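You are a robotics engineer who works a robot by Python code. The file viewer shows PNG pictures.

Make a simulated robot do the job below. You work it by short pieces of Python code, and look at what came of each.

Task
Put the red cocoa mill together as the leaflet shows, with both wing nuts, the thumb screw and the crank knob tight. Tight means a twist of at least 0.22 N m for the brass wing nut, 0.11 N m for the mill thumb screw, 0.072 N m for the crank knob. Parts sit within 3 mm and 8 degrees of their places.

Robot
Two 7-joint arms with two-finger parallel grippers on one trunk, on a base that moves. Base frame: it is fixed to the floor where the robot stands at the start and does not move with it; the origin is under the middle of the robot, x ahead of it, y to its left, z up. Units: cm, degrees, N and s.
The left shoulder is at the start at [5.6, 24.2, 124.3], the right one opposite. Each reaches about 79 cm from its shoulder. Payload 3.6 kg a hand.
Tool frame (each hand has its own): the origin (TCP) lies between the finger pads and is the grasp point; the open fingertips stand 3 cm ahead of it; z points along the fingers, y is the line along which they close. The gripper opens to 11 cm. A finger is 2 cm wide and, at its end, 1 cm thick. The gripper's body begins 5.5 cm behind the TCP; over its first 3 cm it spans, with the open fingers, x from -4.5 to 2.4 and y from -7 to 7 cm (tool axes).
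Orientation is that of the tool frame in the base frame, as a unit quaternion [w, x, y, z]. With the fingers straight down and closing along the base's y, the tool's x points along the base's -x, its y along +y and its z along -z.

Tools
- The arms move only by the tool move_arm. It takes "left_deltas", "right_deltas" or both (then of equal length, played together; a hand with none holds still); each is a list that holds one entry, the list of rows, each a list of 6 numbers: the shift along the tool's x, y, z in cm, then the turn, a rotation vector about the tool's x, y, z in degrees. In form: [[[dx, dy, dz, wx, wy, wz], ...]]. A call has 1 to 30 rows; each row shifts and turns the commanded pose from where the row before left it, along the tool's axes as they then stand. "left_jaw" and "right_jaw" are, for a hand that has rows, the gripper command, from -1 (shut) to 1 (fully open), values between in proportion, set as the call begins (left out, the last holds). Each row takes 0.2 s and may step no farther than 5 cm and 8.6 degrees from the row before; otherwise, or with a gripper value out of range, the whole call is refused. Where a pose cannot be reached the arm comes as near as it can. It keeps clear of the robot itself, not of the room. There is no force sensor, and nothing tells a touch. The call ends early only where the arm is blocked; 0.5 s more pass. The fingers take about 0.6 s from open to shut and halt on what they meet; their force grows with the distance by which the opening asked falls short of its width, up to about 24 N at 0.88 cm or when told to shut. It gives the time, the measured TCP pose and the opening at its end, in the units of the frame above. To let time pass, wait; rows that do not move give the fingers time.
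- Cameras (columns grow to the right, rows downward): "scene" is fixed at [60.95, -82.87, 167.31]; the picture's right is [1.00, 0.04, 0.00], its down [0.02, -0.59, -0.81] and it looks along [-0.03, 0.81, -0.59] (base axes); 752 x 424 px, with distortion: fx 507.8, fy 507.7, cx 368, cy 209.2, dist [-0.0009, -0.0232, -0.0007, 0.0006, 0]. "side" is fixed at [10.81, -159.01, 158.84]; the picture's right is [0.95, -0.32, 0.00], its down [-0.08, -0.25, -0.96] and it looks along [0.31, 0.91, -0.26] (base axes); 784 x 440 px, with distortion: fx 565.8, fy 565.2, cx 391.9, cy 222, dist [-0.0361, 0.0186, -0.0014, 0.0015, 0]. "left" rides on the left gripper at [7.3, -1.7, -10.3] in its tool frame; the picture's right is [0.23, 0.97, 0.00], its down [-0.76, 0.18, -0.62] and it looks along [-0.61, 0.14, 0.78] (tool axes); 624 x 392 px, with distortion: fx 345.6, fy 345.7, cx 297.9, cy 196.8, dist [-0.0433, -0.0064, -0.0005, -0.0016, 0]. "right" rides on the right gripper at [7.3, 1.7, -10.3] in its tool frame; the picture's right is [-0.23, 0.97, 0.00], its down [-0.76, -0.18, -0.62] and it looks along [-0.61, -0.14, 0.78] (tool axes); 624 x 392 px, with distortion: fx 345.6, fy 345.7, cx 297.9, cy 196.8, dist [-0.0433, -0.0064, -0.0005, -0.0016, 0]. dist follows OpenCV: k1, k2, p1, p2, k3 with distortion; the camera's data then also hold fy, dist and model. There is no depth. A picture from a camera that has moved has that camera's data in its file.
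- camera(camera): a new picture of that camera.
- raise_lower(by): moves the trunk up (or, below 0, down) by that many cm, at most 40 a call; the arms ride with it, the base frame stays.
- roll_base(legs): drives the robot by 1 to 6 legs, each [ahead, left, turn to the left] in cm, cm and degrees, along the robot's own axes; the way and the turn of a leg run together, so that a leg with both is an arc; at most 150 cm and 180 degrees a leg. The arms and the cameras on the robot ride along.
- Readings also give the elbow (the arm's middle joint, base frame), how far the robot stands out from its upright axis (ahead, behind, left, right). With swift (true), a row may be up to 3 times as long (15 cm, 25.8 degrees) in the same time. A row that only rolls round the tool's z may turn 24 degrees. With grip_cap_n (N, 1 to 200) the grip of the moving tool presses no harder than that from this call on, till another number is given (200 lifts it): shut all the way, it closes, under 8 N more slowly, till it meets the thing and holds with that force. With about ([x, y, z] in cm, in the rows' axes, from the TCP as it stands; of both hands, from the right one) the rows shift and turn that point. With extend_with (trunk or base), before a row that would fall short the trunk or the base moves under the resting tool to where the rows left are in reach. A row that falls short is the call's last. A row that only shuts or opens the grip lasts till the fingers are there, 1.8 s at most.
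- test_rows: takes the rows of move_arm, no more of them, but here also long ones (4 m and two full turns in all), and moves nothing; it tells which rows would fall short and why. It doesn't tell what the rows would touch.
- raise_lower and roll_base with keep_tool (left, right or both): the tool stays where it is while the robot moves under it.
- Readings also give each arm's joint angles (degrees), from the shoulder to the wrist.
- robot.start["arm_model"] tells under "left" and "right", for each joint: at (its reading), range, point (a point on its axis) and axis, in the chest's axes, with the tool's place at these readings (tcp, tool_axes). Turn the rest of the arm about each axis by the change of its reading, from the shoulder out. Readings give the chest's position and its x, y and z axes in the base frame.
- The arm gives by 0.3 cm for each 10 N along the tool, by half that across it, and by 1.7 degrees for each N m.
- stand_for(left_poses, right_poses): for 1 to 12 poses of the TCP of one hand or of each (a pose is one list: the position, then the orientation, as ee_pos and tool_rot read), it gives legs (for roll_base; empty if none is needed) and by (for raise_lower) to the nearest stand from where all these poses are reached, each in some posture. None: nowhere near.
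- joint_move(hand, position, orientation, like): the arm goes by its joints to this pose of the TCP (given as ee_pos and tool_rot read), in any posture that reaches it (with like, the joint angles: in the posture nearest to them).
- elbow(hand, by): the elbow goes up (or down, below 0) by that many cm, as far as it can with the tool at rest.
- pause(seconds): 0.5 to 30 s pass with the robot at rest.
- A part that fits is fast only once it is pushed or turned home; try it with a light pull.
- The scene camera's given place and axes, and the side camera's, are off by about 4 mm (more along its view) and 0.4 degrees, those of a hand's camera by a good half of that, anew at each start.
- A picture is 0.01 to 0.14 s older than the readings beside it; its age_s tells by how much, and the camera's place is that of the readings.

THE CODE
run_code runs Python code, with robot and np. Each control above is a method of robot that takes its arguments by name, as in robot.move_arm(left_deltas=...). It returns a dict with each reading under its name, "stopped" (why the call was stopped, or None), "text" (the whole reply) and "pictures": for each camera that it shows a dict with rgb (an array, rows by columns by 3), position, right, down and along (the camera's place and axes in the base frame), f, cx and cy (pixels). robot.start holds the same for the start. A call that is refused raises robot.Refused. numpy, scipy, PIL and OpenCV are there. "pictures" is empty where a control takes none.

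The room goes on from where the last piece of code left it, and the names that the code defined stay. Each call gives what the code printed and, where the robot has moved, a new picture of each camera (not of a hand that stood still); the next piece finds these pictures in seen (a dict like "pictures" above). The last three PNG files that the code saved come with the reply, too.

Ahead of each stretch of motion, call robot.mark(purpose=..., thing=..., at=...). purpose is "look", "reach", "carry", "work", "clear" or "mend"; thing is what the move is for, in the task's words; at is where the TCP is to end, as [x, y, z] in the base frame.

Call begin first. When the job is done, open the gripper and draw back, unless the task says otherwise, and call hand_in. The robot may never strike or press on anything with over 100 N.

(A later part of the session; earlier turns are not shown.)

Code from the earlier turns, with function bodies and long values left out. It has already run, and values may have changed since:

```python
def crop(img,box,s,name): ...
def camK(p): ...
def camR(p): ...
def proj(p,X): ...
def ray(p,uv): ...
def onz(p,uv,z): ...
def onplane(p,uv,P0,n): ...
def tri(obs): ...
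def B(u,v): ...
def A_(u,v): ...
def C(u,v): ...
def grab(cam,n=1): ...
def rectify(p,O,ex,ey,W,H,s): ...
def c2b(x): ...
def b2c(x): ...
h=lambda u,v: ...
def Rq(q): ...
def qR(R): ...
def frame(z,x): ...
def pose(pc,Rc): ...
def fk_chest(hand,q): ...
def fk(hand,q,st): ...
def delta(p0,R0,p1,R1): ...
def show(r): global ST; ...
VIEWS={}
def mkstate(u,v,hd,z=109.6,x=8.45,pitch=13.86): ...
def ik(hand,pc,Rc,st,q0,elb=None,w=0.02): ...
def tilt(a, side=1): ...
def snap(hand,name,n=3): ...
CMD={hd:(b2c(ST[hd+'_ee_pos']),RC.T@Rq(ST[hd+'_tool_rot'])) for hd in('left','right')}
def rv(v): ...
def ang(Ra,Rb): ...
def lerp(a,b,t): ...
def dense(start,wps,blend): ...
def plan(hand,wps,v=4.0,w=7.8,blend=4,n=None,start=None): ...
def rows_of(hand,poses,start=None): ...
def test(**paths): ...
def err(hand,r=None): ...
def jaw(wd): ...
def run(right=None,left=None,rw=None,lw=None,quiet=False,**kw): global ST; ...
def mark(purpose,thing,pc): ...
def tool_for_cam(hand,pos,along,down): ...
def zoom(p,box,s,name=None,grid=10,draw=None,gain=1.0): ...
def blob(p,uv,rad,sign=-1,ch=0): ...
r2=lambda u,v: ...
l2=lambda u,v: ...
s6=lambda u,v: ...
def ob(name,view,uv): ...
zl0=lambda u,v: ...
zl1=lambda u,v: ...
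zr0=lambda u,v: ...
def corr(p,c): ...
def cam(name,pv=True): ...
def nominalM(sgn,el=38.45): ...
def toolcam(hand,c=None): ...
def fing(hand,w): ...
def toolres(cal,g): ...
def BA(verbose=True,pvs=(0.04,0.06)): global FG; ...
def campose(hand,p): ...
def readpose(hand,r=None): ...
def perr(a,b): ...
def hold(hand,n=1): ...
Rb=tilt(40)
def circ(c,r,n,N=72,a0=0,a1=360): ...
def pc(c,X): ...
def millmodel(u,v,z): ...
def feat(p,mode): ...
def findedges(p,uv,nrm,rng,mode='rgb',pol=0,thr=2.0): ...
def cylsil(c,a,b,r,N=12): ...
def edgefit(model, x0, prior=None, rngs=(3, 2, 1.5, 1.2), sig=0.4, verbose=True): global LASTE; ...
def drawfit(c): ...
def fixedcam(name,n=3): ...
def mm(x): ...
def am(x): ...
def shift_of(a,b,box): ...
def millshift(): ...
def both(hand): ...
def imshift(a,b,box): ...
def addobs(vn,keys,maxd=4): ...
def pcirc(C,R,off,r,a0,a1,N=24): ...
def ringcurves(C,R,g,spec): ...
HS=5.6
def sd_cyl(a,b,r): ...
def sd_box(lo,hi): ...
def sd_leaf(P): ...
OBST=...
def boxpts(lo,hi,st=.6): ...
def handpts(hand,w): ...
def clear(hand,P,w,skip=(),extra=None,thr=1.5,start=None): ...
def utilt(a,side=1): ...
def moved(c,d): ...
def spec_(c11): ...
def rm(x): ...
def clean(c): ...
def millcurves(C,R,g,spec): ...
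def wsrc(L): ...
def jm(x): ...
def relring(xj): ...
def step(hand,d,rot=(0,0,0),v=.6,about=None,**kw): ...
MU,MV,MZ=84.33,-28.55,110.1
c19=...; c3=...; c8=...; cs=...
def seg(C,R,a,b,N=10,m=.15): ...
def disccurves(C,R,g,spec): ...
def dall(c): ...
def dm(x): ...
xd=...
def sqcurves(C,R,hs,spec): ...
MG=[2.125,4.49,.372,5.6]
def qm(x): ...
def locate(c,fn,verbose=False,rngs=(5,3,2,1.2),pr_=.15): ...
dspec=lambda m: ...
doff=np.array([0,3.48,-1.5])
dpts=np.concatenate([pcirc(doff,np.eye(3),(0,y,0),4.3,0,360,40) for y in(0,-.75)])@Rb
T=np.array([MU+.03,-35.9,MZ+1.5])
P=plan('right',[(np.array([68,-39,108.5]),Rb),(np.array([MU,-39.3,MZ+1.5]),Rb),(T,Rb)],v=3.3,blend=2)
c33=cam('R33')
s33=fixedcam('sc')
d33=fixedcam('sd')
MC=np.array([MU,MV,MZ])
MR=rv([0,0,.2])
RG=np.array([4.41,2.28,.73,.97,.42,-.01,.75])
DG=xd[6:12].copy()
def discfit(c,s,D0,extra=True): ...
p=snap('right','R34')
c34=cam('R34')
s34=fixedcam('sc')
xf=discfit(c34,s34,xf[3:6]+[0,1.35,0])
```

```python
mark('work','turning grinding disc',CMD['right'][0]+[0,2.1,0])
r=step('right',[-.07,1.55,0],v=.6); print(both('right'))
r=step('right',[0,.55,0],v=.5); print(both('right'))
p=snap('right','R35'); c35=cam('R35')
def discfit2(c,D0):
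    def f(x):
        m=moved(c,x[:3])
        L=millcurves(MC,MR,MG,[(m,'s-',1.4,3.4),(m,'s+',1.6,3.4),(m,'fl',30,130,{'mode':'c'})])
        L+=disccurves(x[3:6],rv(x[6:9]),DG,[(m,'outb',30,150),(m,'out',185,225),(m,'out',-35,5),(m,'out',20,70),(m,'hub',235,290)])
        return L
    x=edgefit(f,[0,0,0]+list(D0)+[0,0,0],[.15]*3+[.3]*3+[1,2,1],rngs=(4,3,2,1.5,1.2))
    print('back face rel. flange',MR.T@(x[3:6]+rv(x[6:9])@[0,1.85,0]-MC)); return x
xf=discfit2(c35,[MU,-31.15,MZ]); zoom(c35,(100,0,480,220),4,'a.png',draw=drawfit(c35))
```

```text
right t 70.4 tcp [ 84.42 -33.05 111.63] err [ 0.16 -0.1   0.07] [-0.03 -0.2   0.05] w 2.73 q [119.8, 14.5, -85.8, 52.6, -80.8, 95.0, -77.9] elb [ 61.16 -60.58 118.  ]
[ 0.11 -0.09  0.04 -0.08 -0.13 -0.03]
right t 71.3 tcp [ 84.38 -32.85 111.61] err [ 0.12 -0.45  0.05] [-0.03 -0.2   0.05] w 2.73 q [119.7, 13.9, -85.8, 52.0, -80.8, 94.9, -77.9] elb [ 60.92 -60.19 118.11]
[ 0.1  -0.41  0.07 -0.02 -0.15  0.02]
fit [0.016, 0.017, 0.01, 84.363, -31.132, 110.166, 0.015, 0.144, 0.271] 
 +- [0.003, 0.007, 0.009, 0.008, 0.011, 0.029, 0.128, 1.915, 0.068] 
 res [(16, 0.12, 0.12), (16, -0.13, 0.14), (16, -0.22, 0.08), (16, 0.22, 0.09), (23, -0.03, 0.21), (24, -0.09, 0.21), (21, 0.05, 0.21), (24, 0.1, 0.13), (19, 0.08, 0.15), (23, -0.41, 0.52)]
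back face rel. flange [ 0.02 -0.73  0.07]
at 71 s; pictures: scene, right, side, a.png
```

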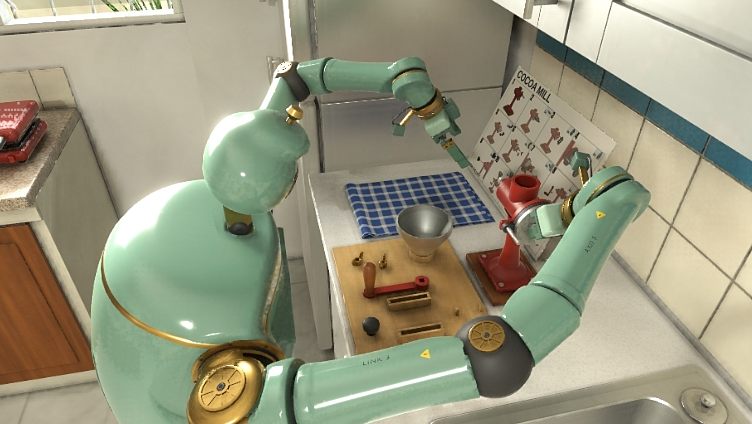

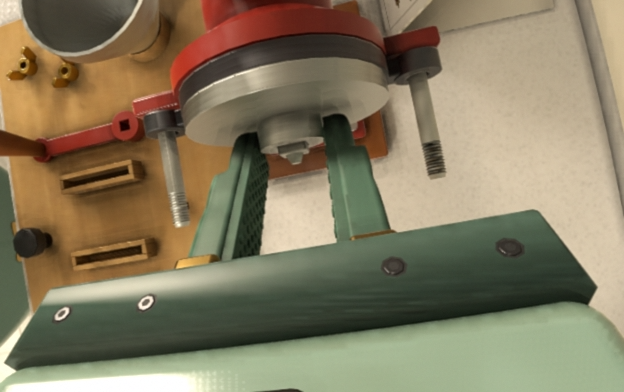

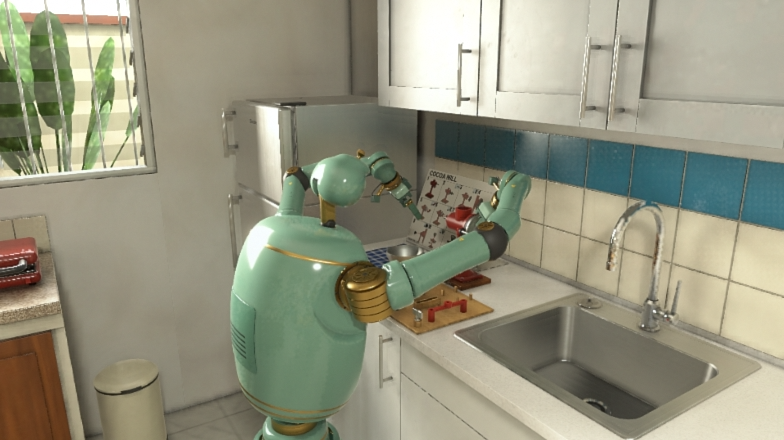

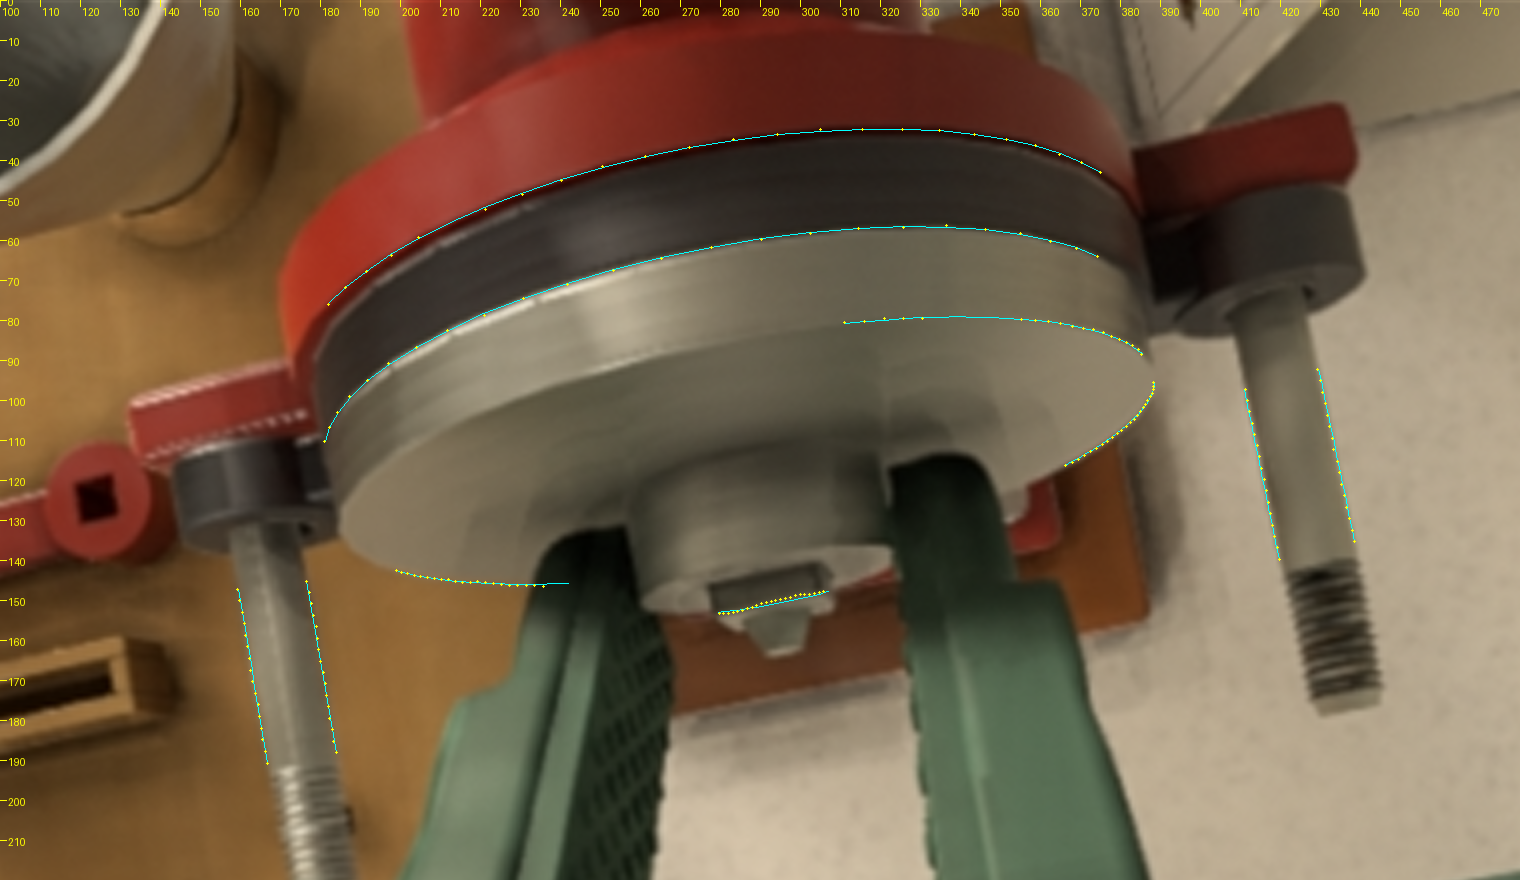

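```python
OBST['discon']=sd_cyl([MU,-30.05,MZ],[MU,-29.3,MZ],4.3); OBST['hubon']=sd_cyl([MU,-31.15,MZ],[MU,-30,MZ],1.4)
Rbr=utilt(15); Gb=np.array([62.45,-43.88,94.6])-3*Rbr[:,2]
p0_=CMD['right'][0]
P=[(p0_+[0,-.35,0],Rb)]; P+=plan('right',[(p0_+[0,-6.5,1.5],Rb),(np.array([68,-44,109]),lerp((Gb,Rb),(Gb,Rbr),.7)[1]),(Gb-3.5*Rbr[:,2],Rbr)],blend=3,start=P[0])
clear('right',P,3.8); test(right=P)
mark('reach','bridge',Gb)
r=run(right=P,rw=3.8); print(both('right'))
p=snap('right','R36'); zoom(p,(150,0,480,260),4,'a.png'); sC=fixedcam('sc',4); dC=fixedcam('sd',4); zoom(sC,(490,165,590,260),10,'b.png')
```

```text
clear {('finger', 'barrel'): (1.28, 0.0), ('finger', 'flange'): (1.28, 0.0), ('finger', 'ears'): (1.28, 0.0), ('finger', 'stud1'): (1.49, 0.0), ('finger', 'augsq'): (1.29, 0.0), ('finger', 'ringon'): (0.58, 0.0), ('finger', 'ringonears'): (0.58, 0.0), ('finger', 'discon'): (-0.17, 0.0), ('finger', 'hubon'): (0.43, 0.0)}
{'right': 16} every row is in reach
right t 74.9 tcp [ 60.88 -43.81 100.89] err [0.11 0.07 0.01] [-0.01 -0.39 -0.01] w 3.83 q [136.6, 38.3, -100.0, 134.5, -109.4, 97.3, 64.1] elb [ 53.61 -72.56 122.53]
[ 0.08  0.11  0.1   0.03 -0.33  0.05]
at 75 s; pictures: scene, right, side, a.png, b.png
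```

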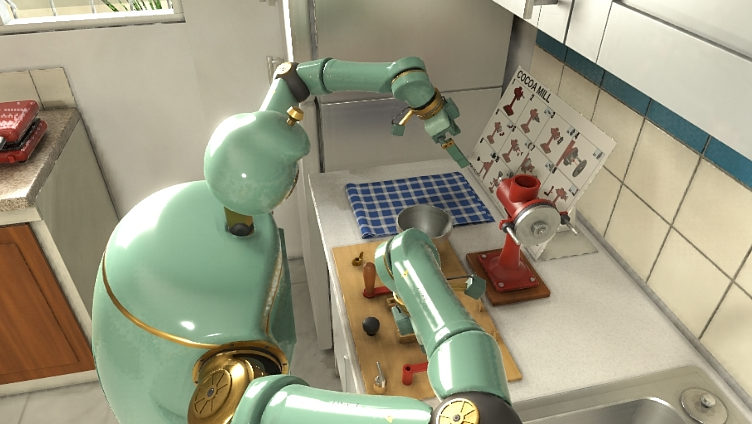

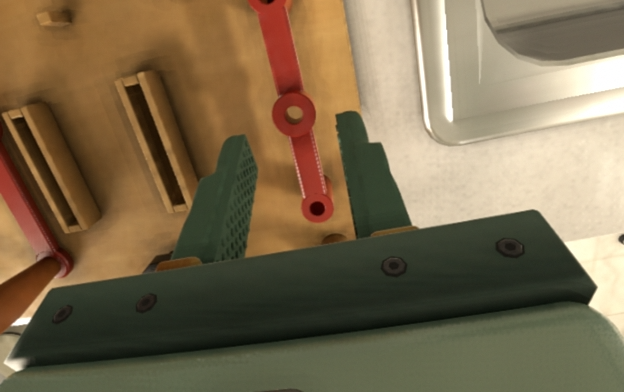

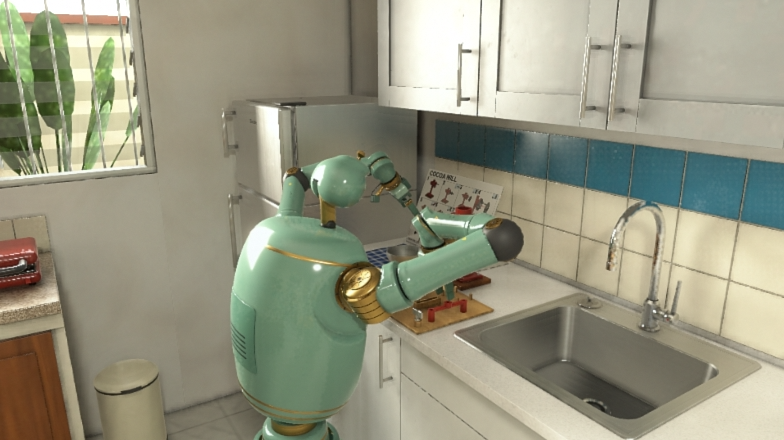

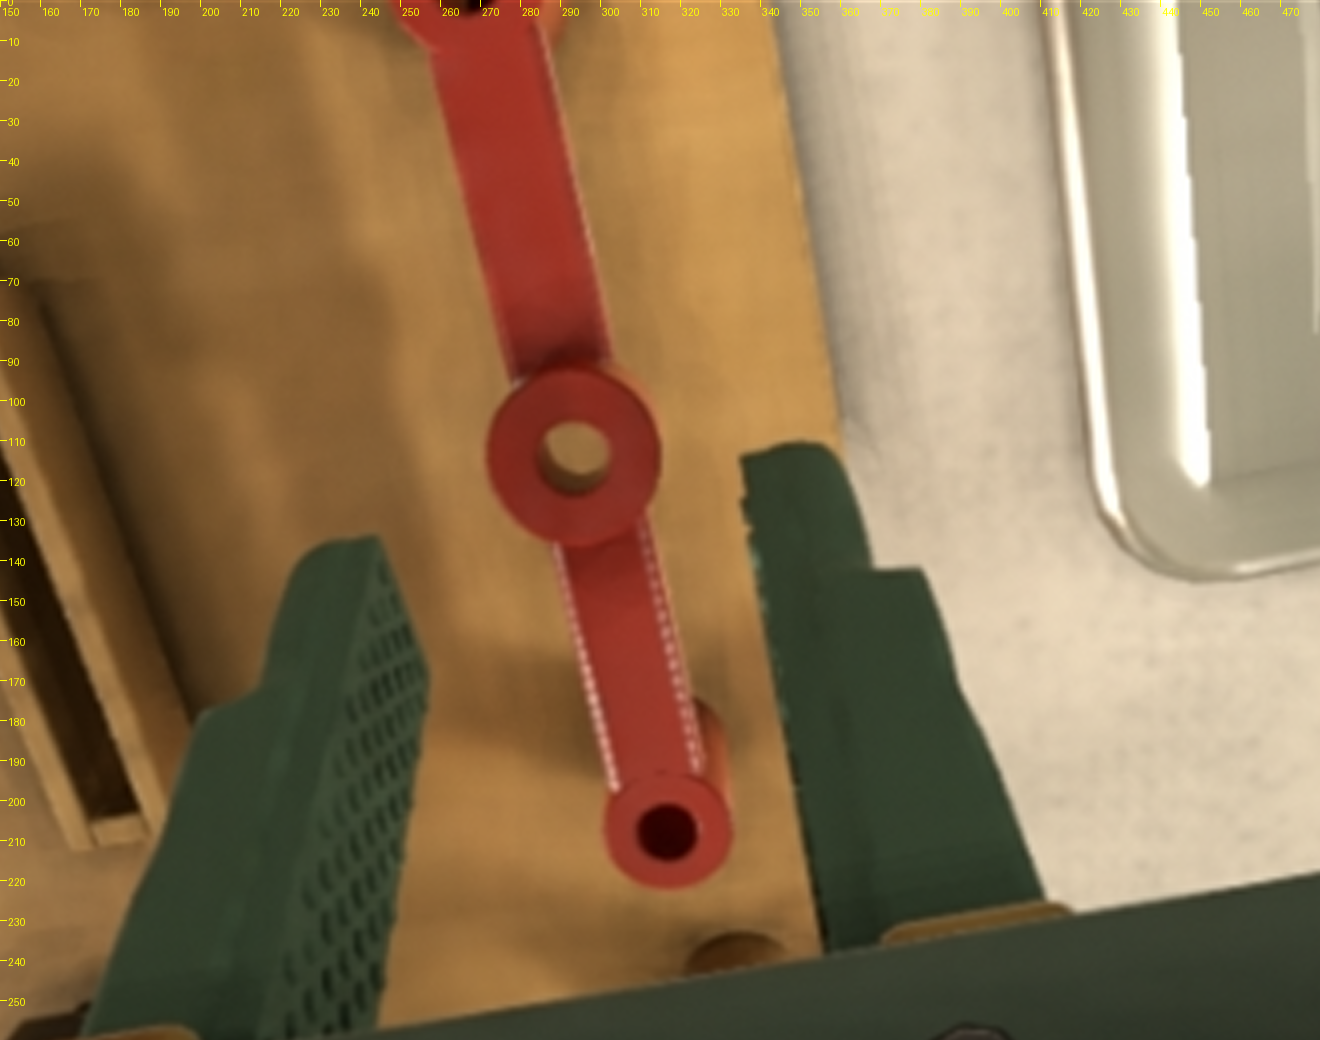

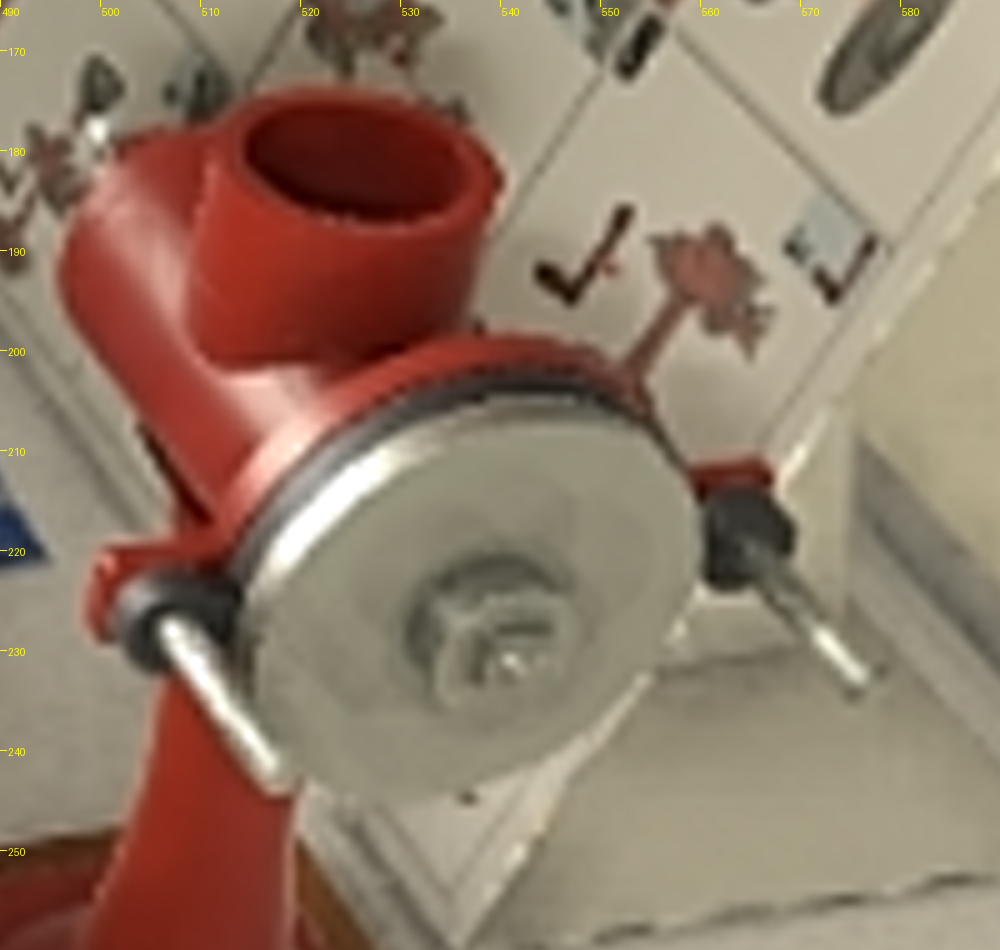

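```python
def brcurves(C,R,g,spec):
    Ll,rl,hb,rb,rh,hw,rhc=g; L=[]
    D={'t+':((HS,-Ll,0),rl),'t-':((-HS,-Ll,0),rl),'f+':((HS,0,0),rl),'f-':((-HS,0,0),rl),'h+':((HS,-Ll,0),rh),'h-':((-HS,-Ll,0),rh),'b':((0,-Ll-hb,0),rb),'hb':((0,-Ll-hb,0),rhc)}
    for c,k,a0,a1,*o in spec:
        o=dict(o[0]) if o else {}; o['src']=c.get('src',c)
        if k in D: L.append((c,pcirc(C,R,D[k][0],D[k][1],a0,a1),o))
        elif k in('l+','l-'):
            s=1 if k=='l+' else -1; X=cylsil(c,C+R@[s*HS,-a0,0],C+R@[s*HS,-a1,0],rl,12); L+=[(c,X[i],o) for i in o.get('sides',(0,1))]
        elif k in('bar^','barv'): s=1 if k=='bar^' else -1; L.append((c,seg(C,R,[a0,-Ll,s*hw],[a1,-Ll,s*hw],14,0),o))
    return L
c36=cam('R36'); Rx90=rv([90,0,0]); Rlie=Rx90.T
def bm(x):
    m3,m36,m19,m8=[moved(c,x[13+3*i:16+3*i]) for i,c in enumerate((c3,c36,c19,c8))]; cc={'mode':'c'}; rr={'mode':'r'}
    return brcurves(x[:3],rv(x[3:6])@Rlie,x[6:13],[(m3,'h+',0,360,rr),(m3,'h-',0,360,rr),(m3,'hb',0,360,rr),(m3,'t-',60,300),(m3,'b',60,130),(m3,'t+',70,130),(m3,'f-',-100,-30),(m8,'h-',0,360,rr),(m8,'hb',0,360,rr),(m8,'t-',60,300),(m8,'f-',-100,-30),
      (m36,'h-',0,360,rr),(m36,'t-',70,250),(m36,'b',50,130),(m19,'h-',0,360,rr),(m19,'hb',0,360,rr),(m19,'f-',60,150),(m19,'l-',.3,2.2),(cs,'f-',200,330),(cs,'f+',200,330),(cs,'l-',.3,2.2),(cs,'l+',.3,1.8),(cs,'h-',0,360,rr),(cs,'h+',0,360,rr),(cs,'hb',0,360,rr),(m36,'bar^',1.5,4.5),(m36,'bar^',-4.5,-1.5)])
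xb=edgefit(bm,[62.45,-43.88,91.75,0,0,.25, 3.5,.87,.8,1.03,.42,.55,.42]+[0]*12,[.3]*3+[.3,.3,1]+[.4,.2,.3,.2,.1,.1,.1]+[.03]*3+[.1]*3+[.03]*6,rngs=(4,3,2,1.5,1.2))
zoom(c3,(20,110,250,210),6,'a.png',draw=drawfit(c3)); zoom(c19,(520,0,624,160),6,'b.png',draw=drawfit(c19)); zoom(cs,(395,345,485,392),14,'c.png',draw=drawfit(cs))
print('tcp now',campose('right',VIEWS['R36'])[0]+xb[16:19]-CMD['right'][0])
```

```text
fit [62.475, -43.873, 91.88, 0.134, 0.093, 0.313, 3.386, 0.907, 0.789, 1.04, 0.437, 0.623, 0.418, 0.026, 0.005, 0.019, -0.019, -0.15, -0.212, 0.003, -0.01, -0.007, -0.011, -0.016, -0.005] 
 +- [0.011, 0.015, 0.026, 0.139, 0.105, 0.057, 0.018, 0.005, 0.016, 0.01, 0.004, 0.011, 0.005, 0.019, 0.014, 0.022, 0.027, 0.017, 0.056, 0.012, 0.021, 0.025, 0.023, 0.014, 0.023] 
 res [(24, 0.06, 0.34), (24, -0.24, 0.36), (24, -0.06, 0.34), (24, 0.09, 0.59), (24, -0.25, 0.15), (24, -0.15, 0.46), (24, -0.03, 0.06), (24, -0.05, 0.17), (24, 0.03, 0.16), (21, 0.68, 0.35), (18, -0.37, 0.51), (24, 0.03, 0.16), (24, 0.05, 0.3), (24, 0.22, 0.16), (24, 0.18, 0.11), (24, 0.11, 0.18), (24, -0.03, 0.13), (12, -0.01, 0.1), (7, 0.05, 0.14), (24, 0.03, 0.12), (24, 0.1, 0.08), (12, -0.0, 0.13), (12, -0.05, 0.1), (12, -0.01, 0.13), (12, 0.55, 0.29), (24, -0.16, 0.25), (24, -0.1, 0.08), (24, -0.14, 0.18), (14, 0.05, 0.12), (6, -0.06, 0.07)]
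tcp now [ 0.04 -0.01 -0.03]
at 75 s; pictures: a.png, b.png, c.png
```

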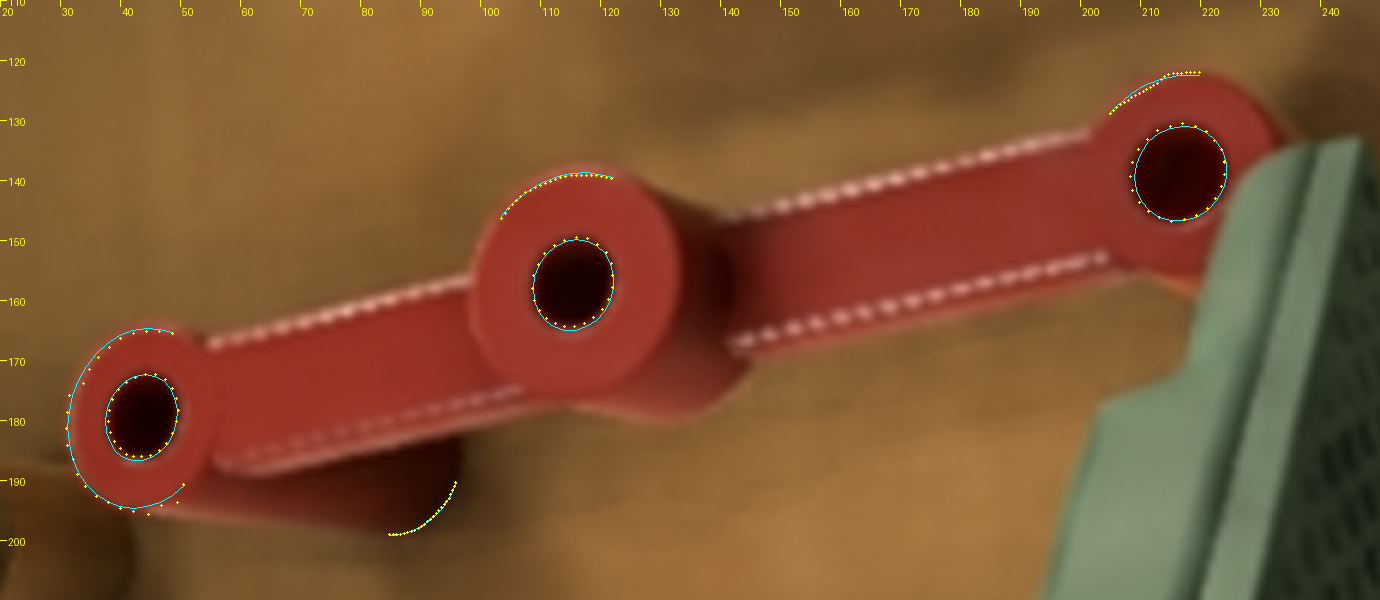

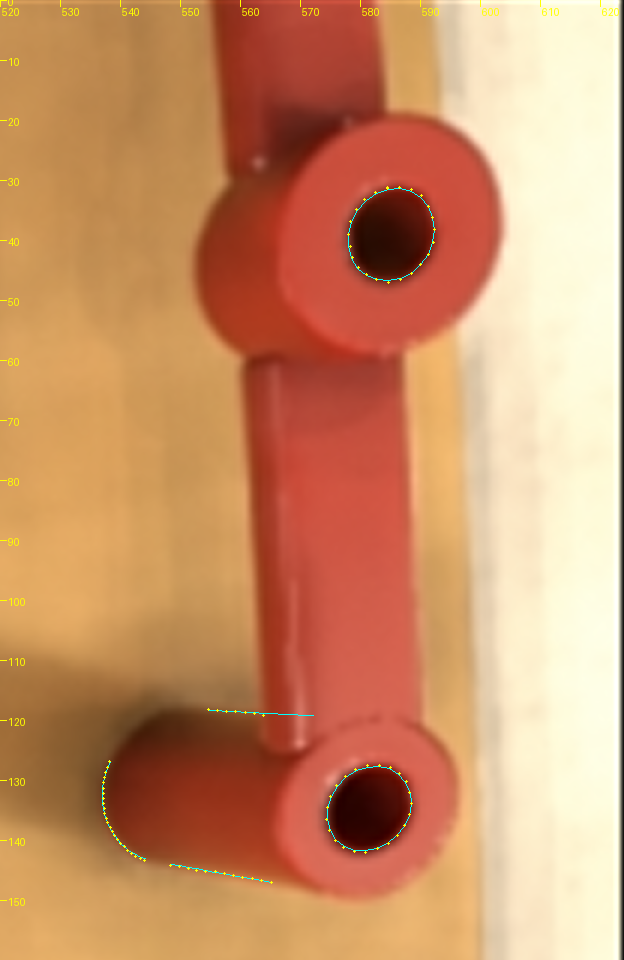

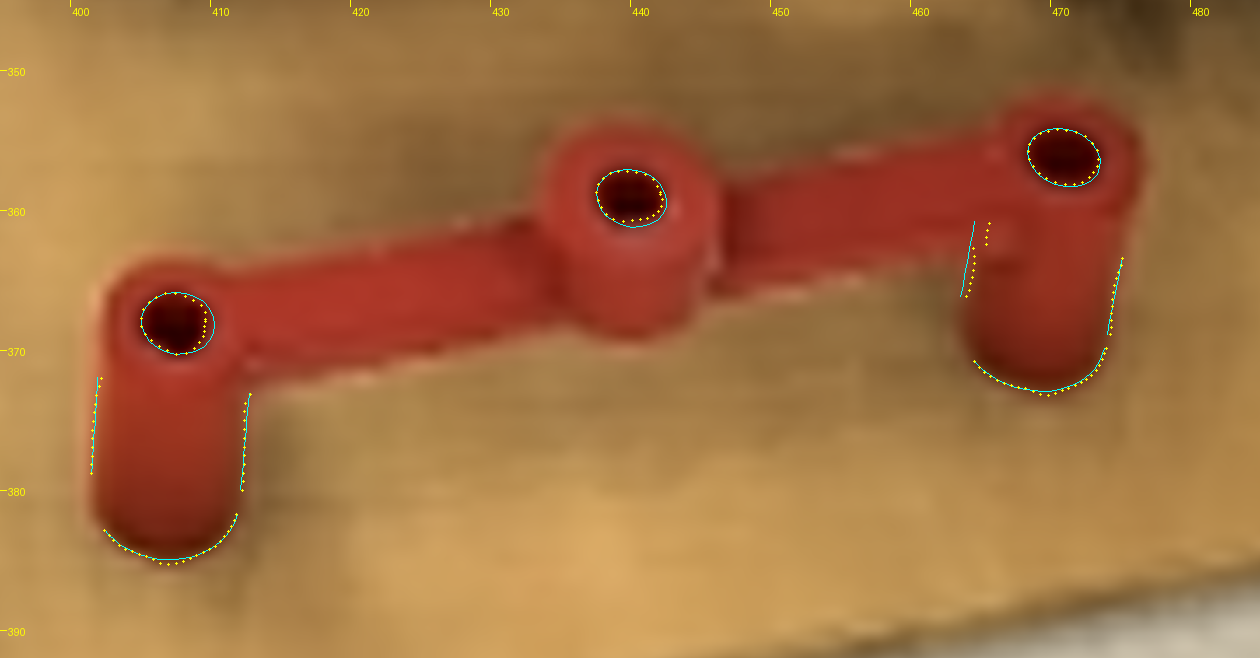

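```python
BG=xb[6:13].copy(); B0=xb[:3].copy(); BR0=rv(xb[3:6])@Rlie
Gb=np.array([62.44,-43.87,94.62])-3*Rbr[:,2]
r=run(right=plan('right',[(Gb,Rbr)],v=1.8)); print(both('right'))
r=run(right=hold('right'),rw=0); p=snap('right','R37'); c37=cam('R37'); print(both('right'))
zoom(p,(200,0,420,260),4,'a.png',draw=[(pc(c37,X),(0,255,255),'line') for c_,X,o in brcurves(B0,BR0,BG,[(c37,k,0,360) for k in('t+','t-','f+','f-','b','h+','h-')])])
for k in('bridge','bridgeboss'): OBST.pop(k)
def toolfor(Cp,Rp,C0,R0,p0,Rt0):
    D=Rp@R0.T; return np.array(Cp)+D@(p0-C0),D@Rt0
bpts=np.concatenate([pcirc(B0,BR0,(s*5.6,y,0),.9,0,360,12) for s in(1,-1) for y in(0,-1.7,-3.4)]); bheld=(bpts-Gb)@Rbr
Tb=toolfor(MC+[0,-5.85,0],MR,B0,BR0,Gb,Rbr); print(Tb)
P=plan('right',[(Gb+[0.5,0,6],Rbr),(np.array([76,-45,110]),lerp((Gb,Rbr),Tb,.7)[1]),(Tb[0]+[0,-2.5,0],Tb[1]),Tb],v=3.5,blend=3)
clear('right',P,2.1,extra=bheld,thr=2); test(right=P)
```

```text
right t 76.0 tcp [ 61.58 -44.05  97.49] err [-0.08 -0.18 -0.03] [-0.02 -0.39  0.1 ] w 3.83 q [132.2, 38.2, -103.5, 135.4, -115.2, 94.4, 66.9] elb [ 54.91 -72.57 120.92]
[-0.06 -0.14 -0.04 -0.02 -0.29  0.15]
right t 76.5 tcp [ 61.66 -44.08  97.57] err [-0.01 -0.21  0.05] [-0.01 -0.28  0.1 ] w 2.03 q [132.2, 38.2, -103.5, 135.2, -115.0, 94.4, 66.7] elb [ 54.91 -72.57 120.92]
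[-0.01 -0.14  0.05  0.05 -0.27  0.19]
(array([ 83.53, -40.04, 110.12]), array([[ 0.97, -0.01,  0.26],
       [-0.26, -0.  ,  0.97],
       [-0.  , -1.  , -0.  ]]))
clear {('held', 'counter'): (1.48, 0.0), ('held', 'board'): (0.93, 0.0), ('held', 'stud1'): (0.84, 15.5), ('held', 'stud2'): (0.8, 15.5)}
{'right': 16} every row is in reach
at 77 s; pictures: scene, right, side, a.png
```

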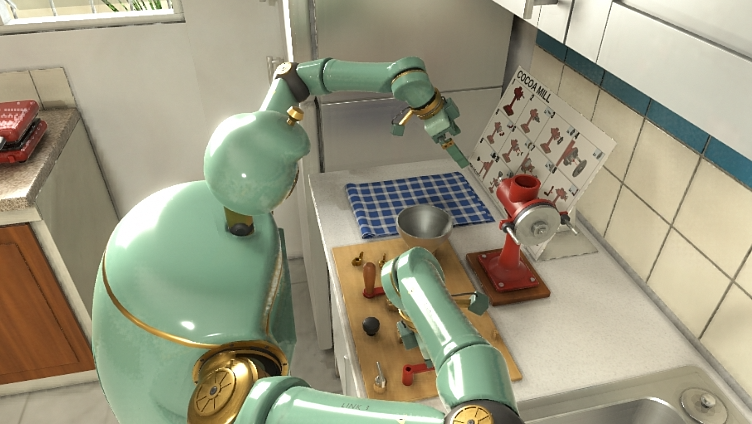

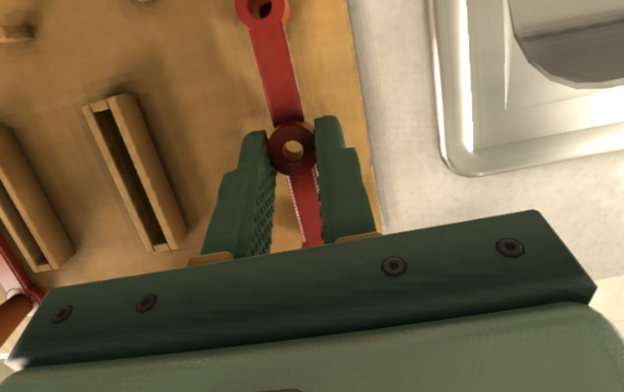

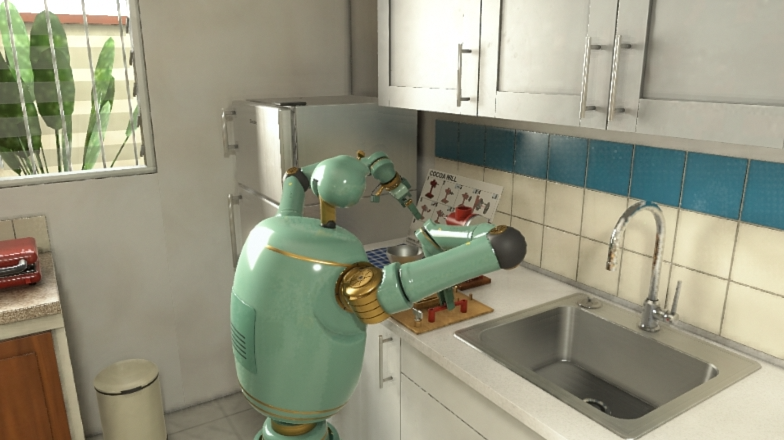

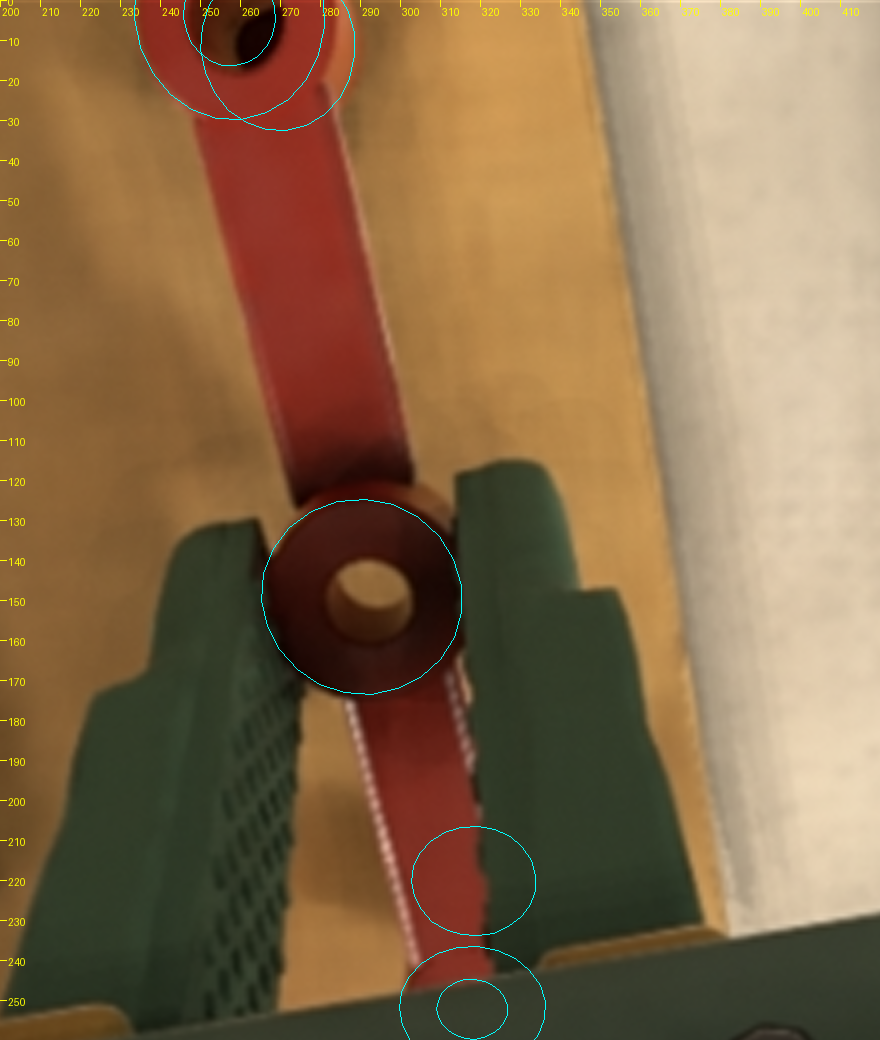

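```python
mark('carry','bridge',Tb[0]+[0,5.1,0])
r=run(right=P); print(both('right'))
p=snap('right','R38'); c38=cam('R38'); s38=fixedcam('sc'); d38=fixedcam('sd')
zoom(p,(170,0,420,260),4,'a.png',gain=1.3); zoom(s38,(490,180,610,280),9,'b.png'); zoom(d38,(440,190,530,270),11,'c.png')
```

```text
right t 80.3 tcp [ 83.75 -40.19 110.2 ] err [ 0.22 -0.15  0.08] [ 0.23 -0.25  0.2 ] w 2.03 q [85.5, 41.3, -59.8, 87.3, -48.5, 45.0, 15.4] elb [ 55.38 -73.96 102.86]
[ 0.18 -0.12  0.09  0.27 -0.22  0.21]
at 80 s; pictures: scene, right, side, a.png, b.png, c.png
```

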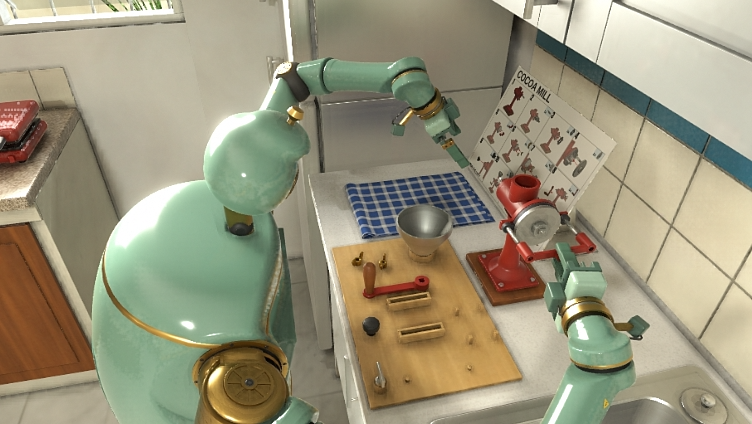

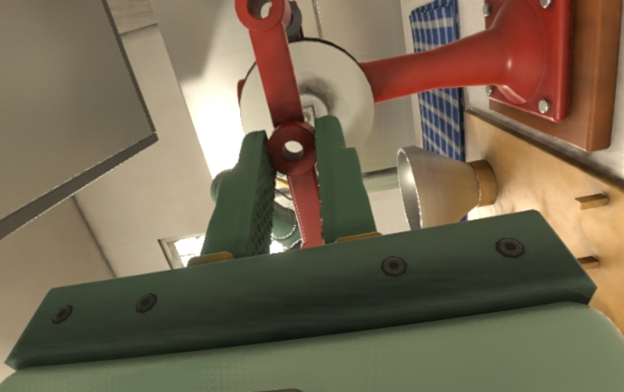

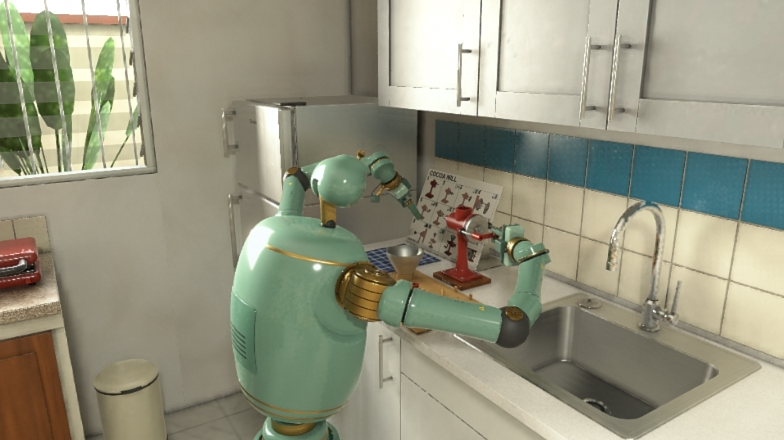

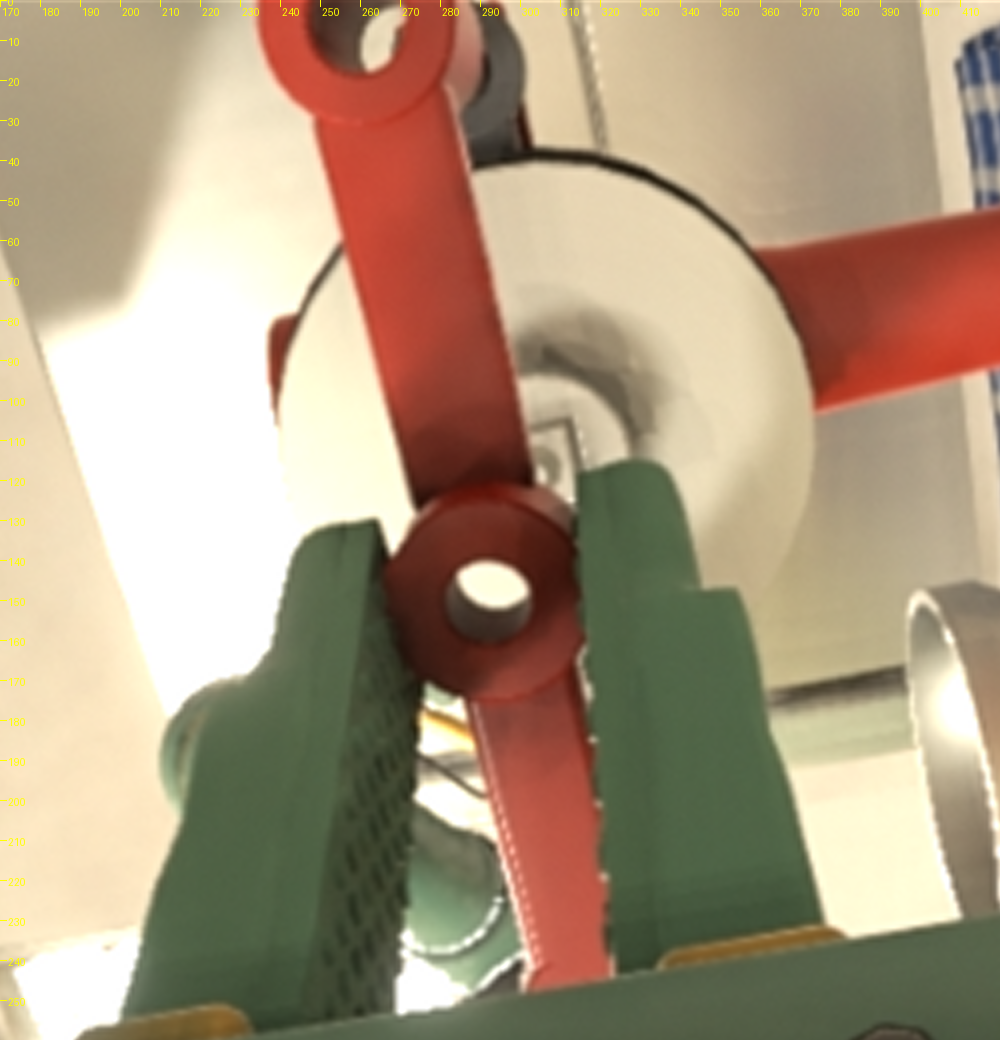

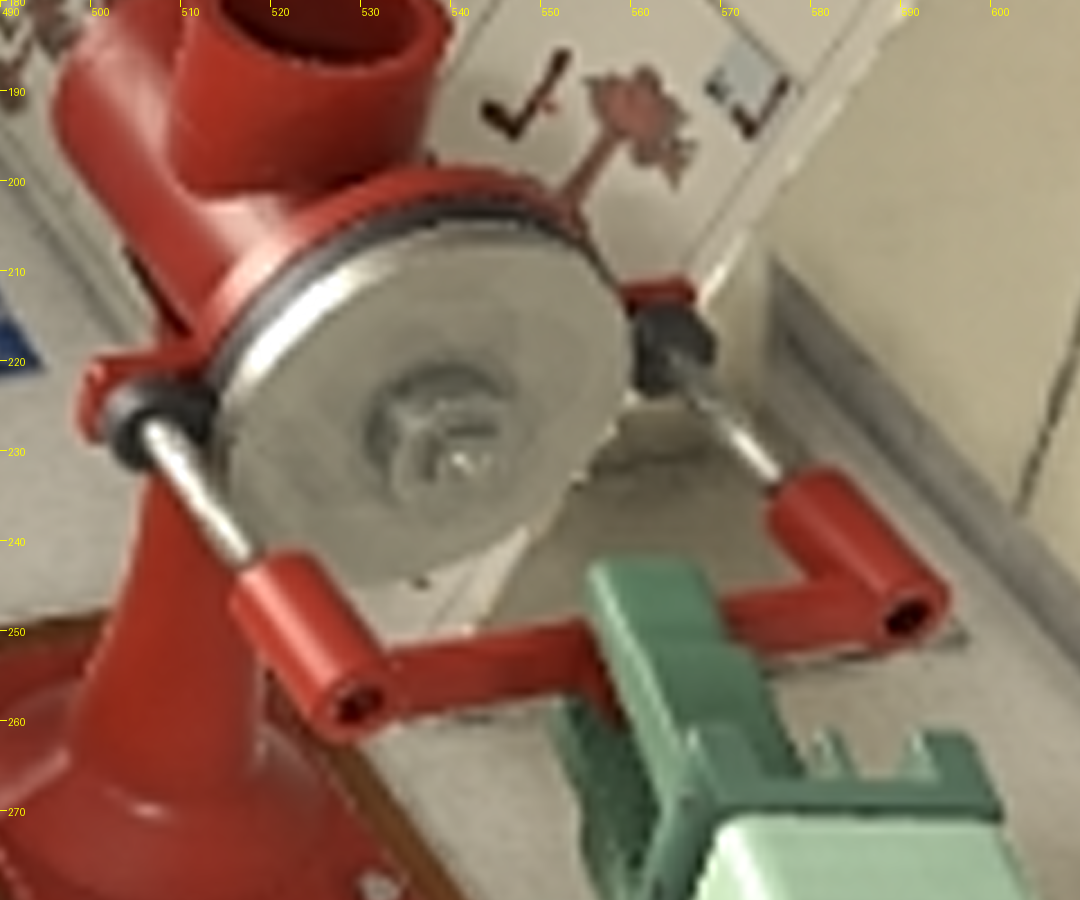

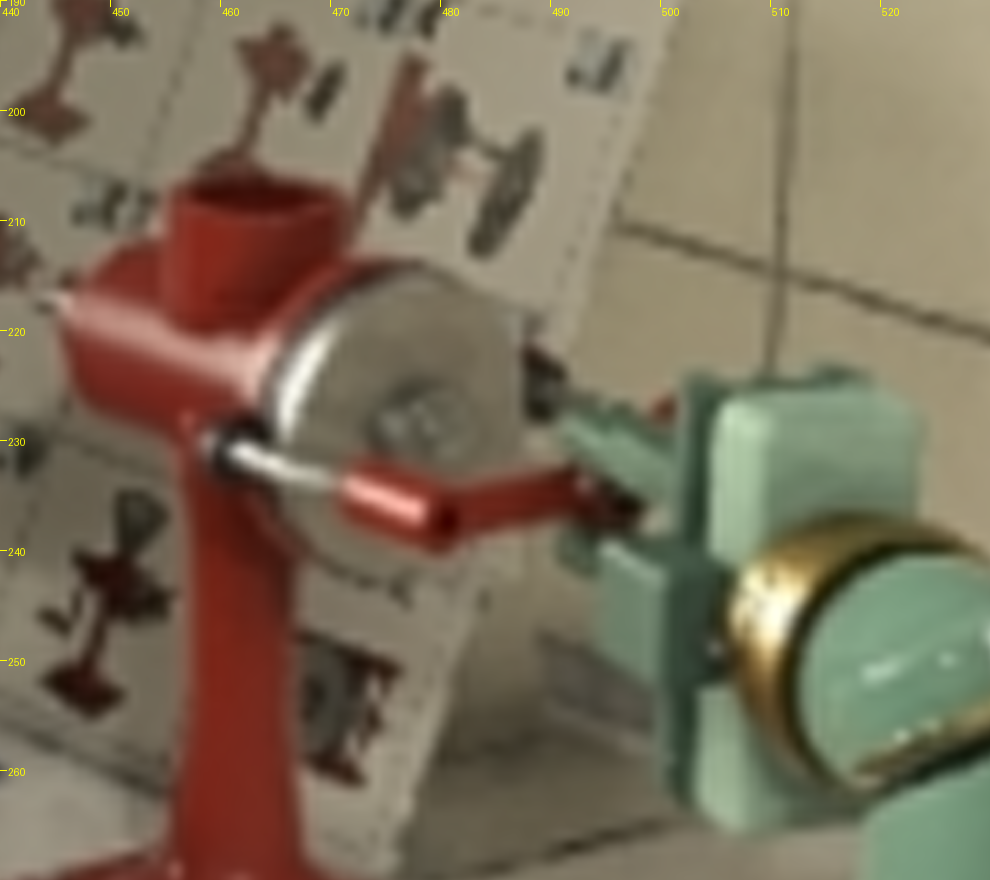

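```python
cs0=cam('sc'); cd0=cam('sd')
def brfit(c,s,d,Cb0,verbose=True):
    def f(x):
        m=moved(c,x[:3]); ms,ms0=moved(s,x[3:6]),moved(cs0,x[3:6]); md,md0=moved(d,x[6:9]),moved(cd0,x[6:9]); cc={'mode':'c'}; rr={'mode':'r'}
        L=millcurves(MC,MR,MG,[(ms0,'bore',0,360,rr),(ms0,'fl',240,330),(md0,'bore',0,360,rr),(md0,'fl',-60,-20),(md0,'fl',20,60)])
        L+=disccurves(MC+[0,-2.58+x[16],x[15]],MR,DG,[(m,'outb',-60,-10),(m,'outb',40,75),(m,'out',-125,-95),(ms,'outb',75,120),(m,'hub',-80,-10)])
        L+=wsrc(ringcurves(MC+[0.04,-.75,-.04],MR,RG,[(m,'e+',-130,-60)]))
        L+=brcurves(x[9:12],rv(x[12:15]),BG,[(m,'h+',100,260,rr),(m,'t+',80,130,cc),(m,'f+',-130,-70,cc),(m,'hb',0,360,rr),(m,'bar^',1.6,4.4,cc),(m,'bar^',-4.4,-1.8,cc),
          (ms,'l-',.3,2.2,cc),(ms,'l+',.3,1.8,cc),(ms,'f-',70,170,cc),(ms,'f+',70,170,cc),(ms,'t-',220,300,cc),(ms,'t+',-80,10,cc),(ms,'h-',0,360,rr),(ms,'h+',0,360,rr),(md,'l-',.3,2.2,cc)])
        return L
    x=edgefit(f,[0]*9+list(Cb0)+[0.2,0,.3,0,0],[.12]*3+[.15]*6+[.3]*3+[.5,1,.5,.05,.05],rngs=(4,3,2,1.5,1.2),verbose=verbose)
    for s_ in(1,-1): print('leg',s_,MR.T@(x[9:12]+rv(x[12:15])@[s_*5.6,0,0]-MC)-[s_*5.6,0,0])
    print('rot',x[12:15]); return x
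xf=brfit(c38,s38,d38,MC+[.15,-5.95,.05])
zoom(c38,(170,0,420,260),4,'a.png',draw=drawfit(c38)); zoom(s38,(490,180,610,280),10,'b.png',draw=drawfit(s38))
```

```text
fit [0.013, 0.248, 0.06, -0.01, 0.108, -0.133, -0.045, 0.027, -0.007, 84.361, -34.413, 110.252, -0.316, 0.094, 0.65, 0.0, -0.085] 
 +- [0.008, 0.039, 0.009, 0.056, 0.08, 0.07, 0.098, 0.109, 0.05, 0.012, 0.03, 0.012, 0.148, 0.054, 0.126, 0.011, 0.034] 
 res [(30, -0.04, 0.09), (24, -0.11, 0.43), (30, -0.14, 0.16), (24, -0.05, 0.08), (24, -0.1, 0.08), (24, 0.14, 0.26), (23, 0.73, 0.31), (24, 0.26, 0.13), (24, 0.17, 0.11), (24, -0.09, 0.21), (22, -0.01, 0.2), (21, 0.44, 0.65), (24, -0.05, 0.06), (23, 0.04, 0.1), (14, 0.08, 0.81), (14, 0.11, 0.21), (14, -0.08, 0.12), (12, -0.11, 0.02), (12, 0.27, 0.07), (10, -0.39, 0.26), (12, 0.21, 0.04), (24, 0.02, 0.15), (24, 0.03, 0.1), (24, 0.01, 0.08), (24, 0.11, 0.1), (24, -0.08, 0.11), (24, -0.16, 0.14), (12, 0.16, 0.01), (12, -0.24, 0.01)]
leg 1 [ 0.01 -5.82  0.14]
leg -1 [ 0.01 -5.91  0.16]
rot [-0.32  0.09  0.65]
at 80 s; pictures: a.png, b.png
```

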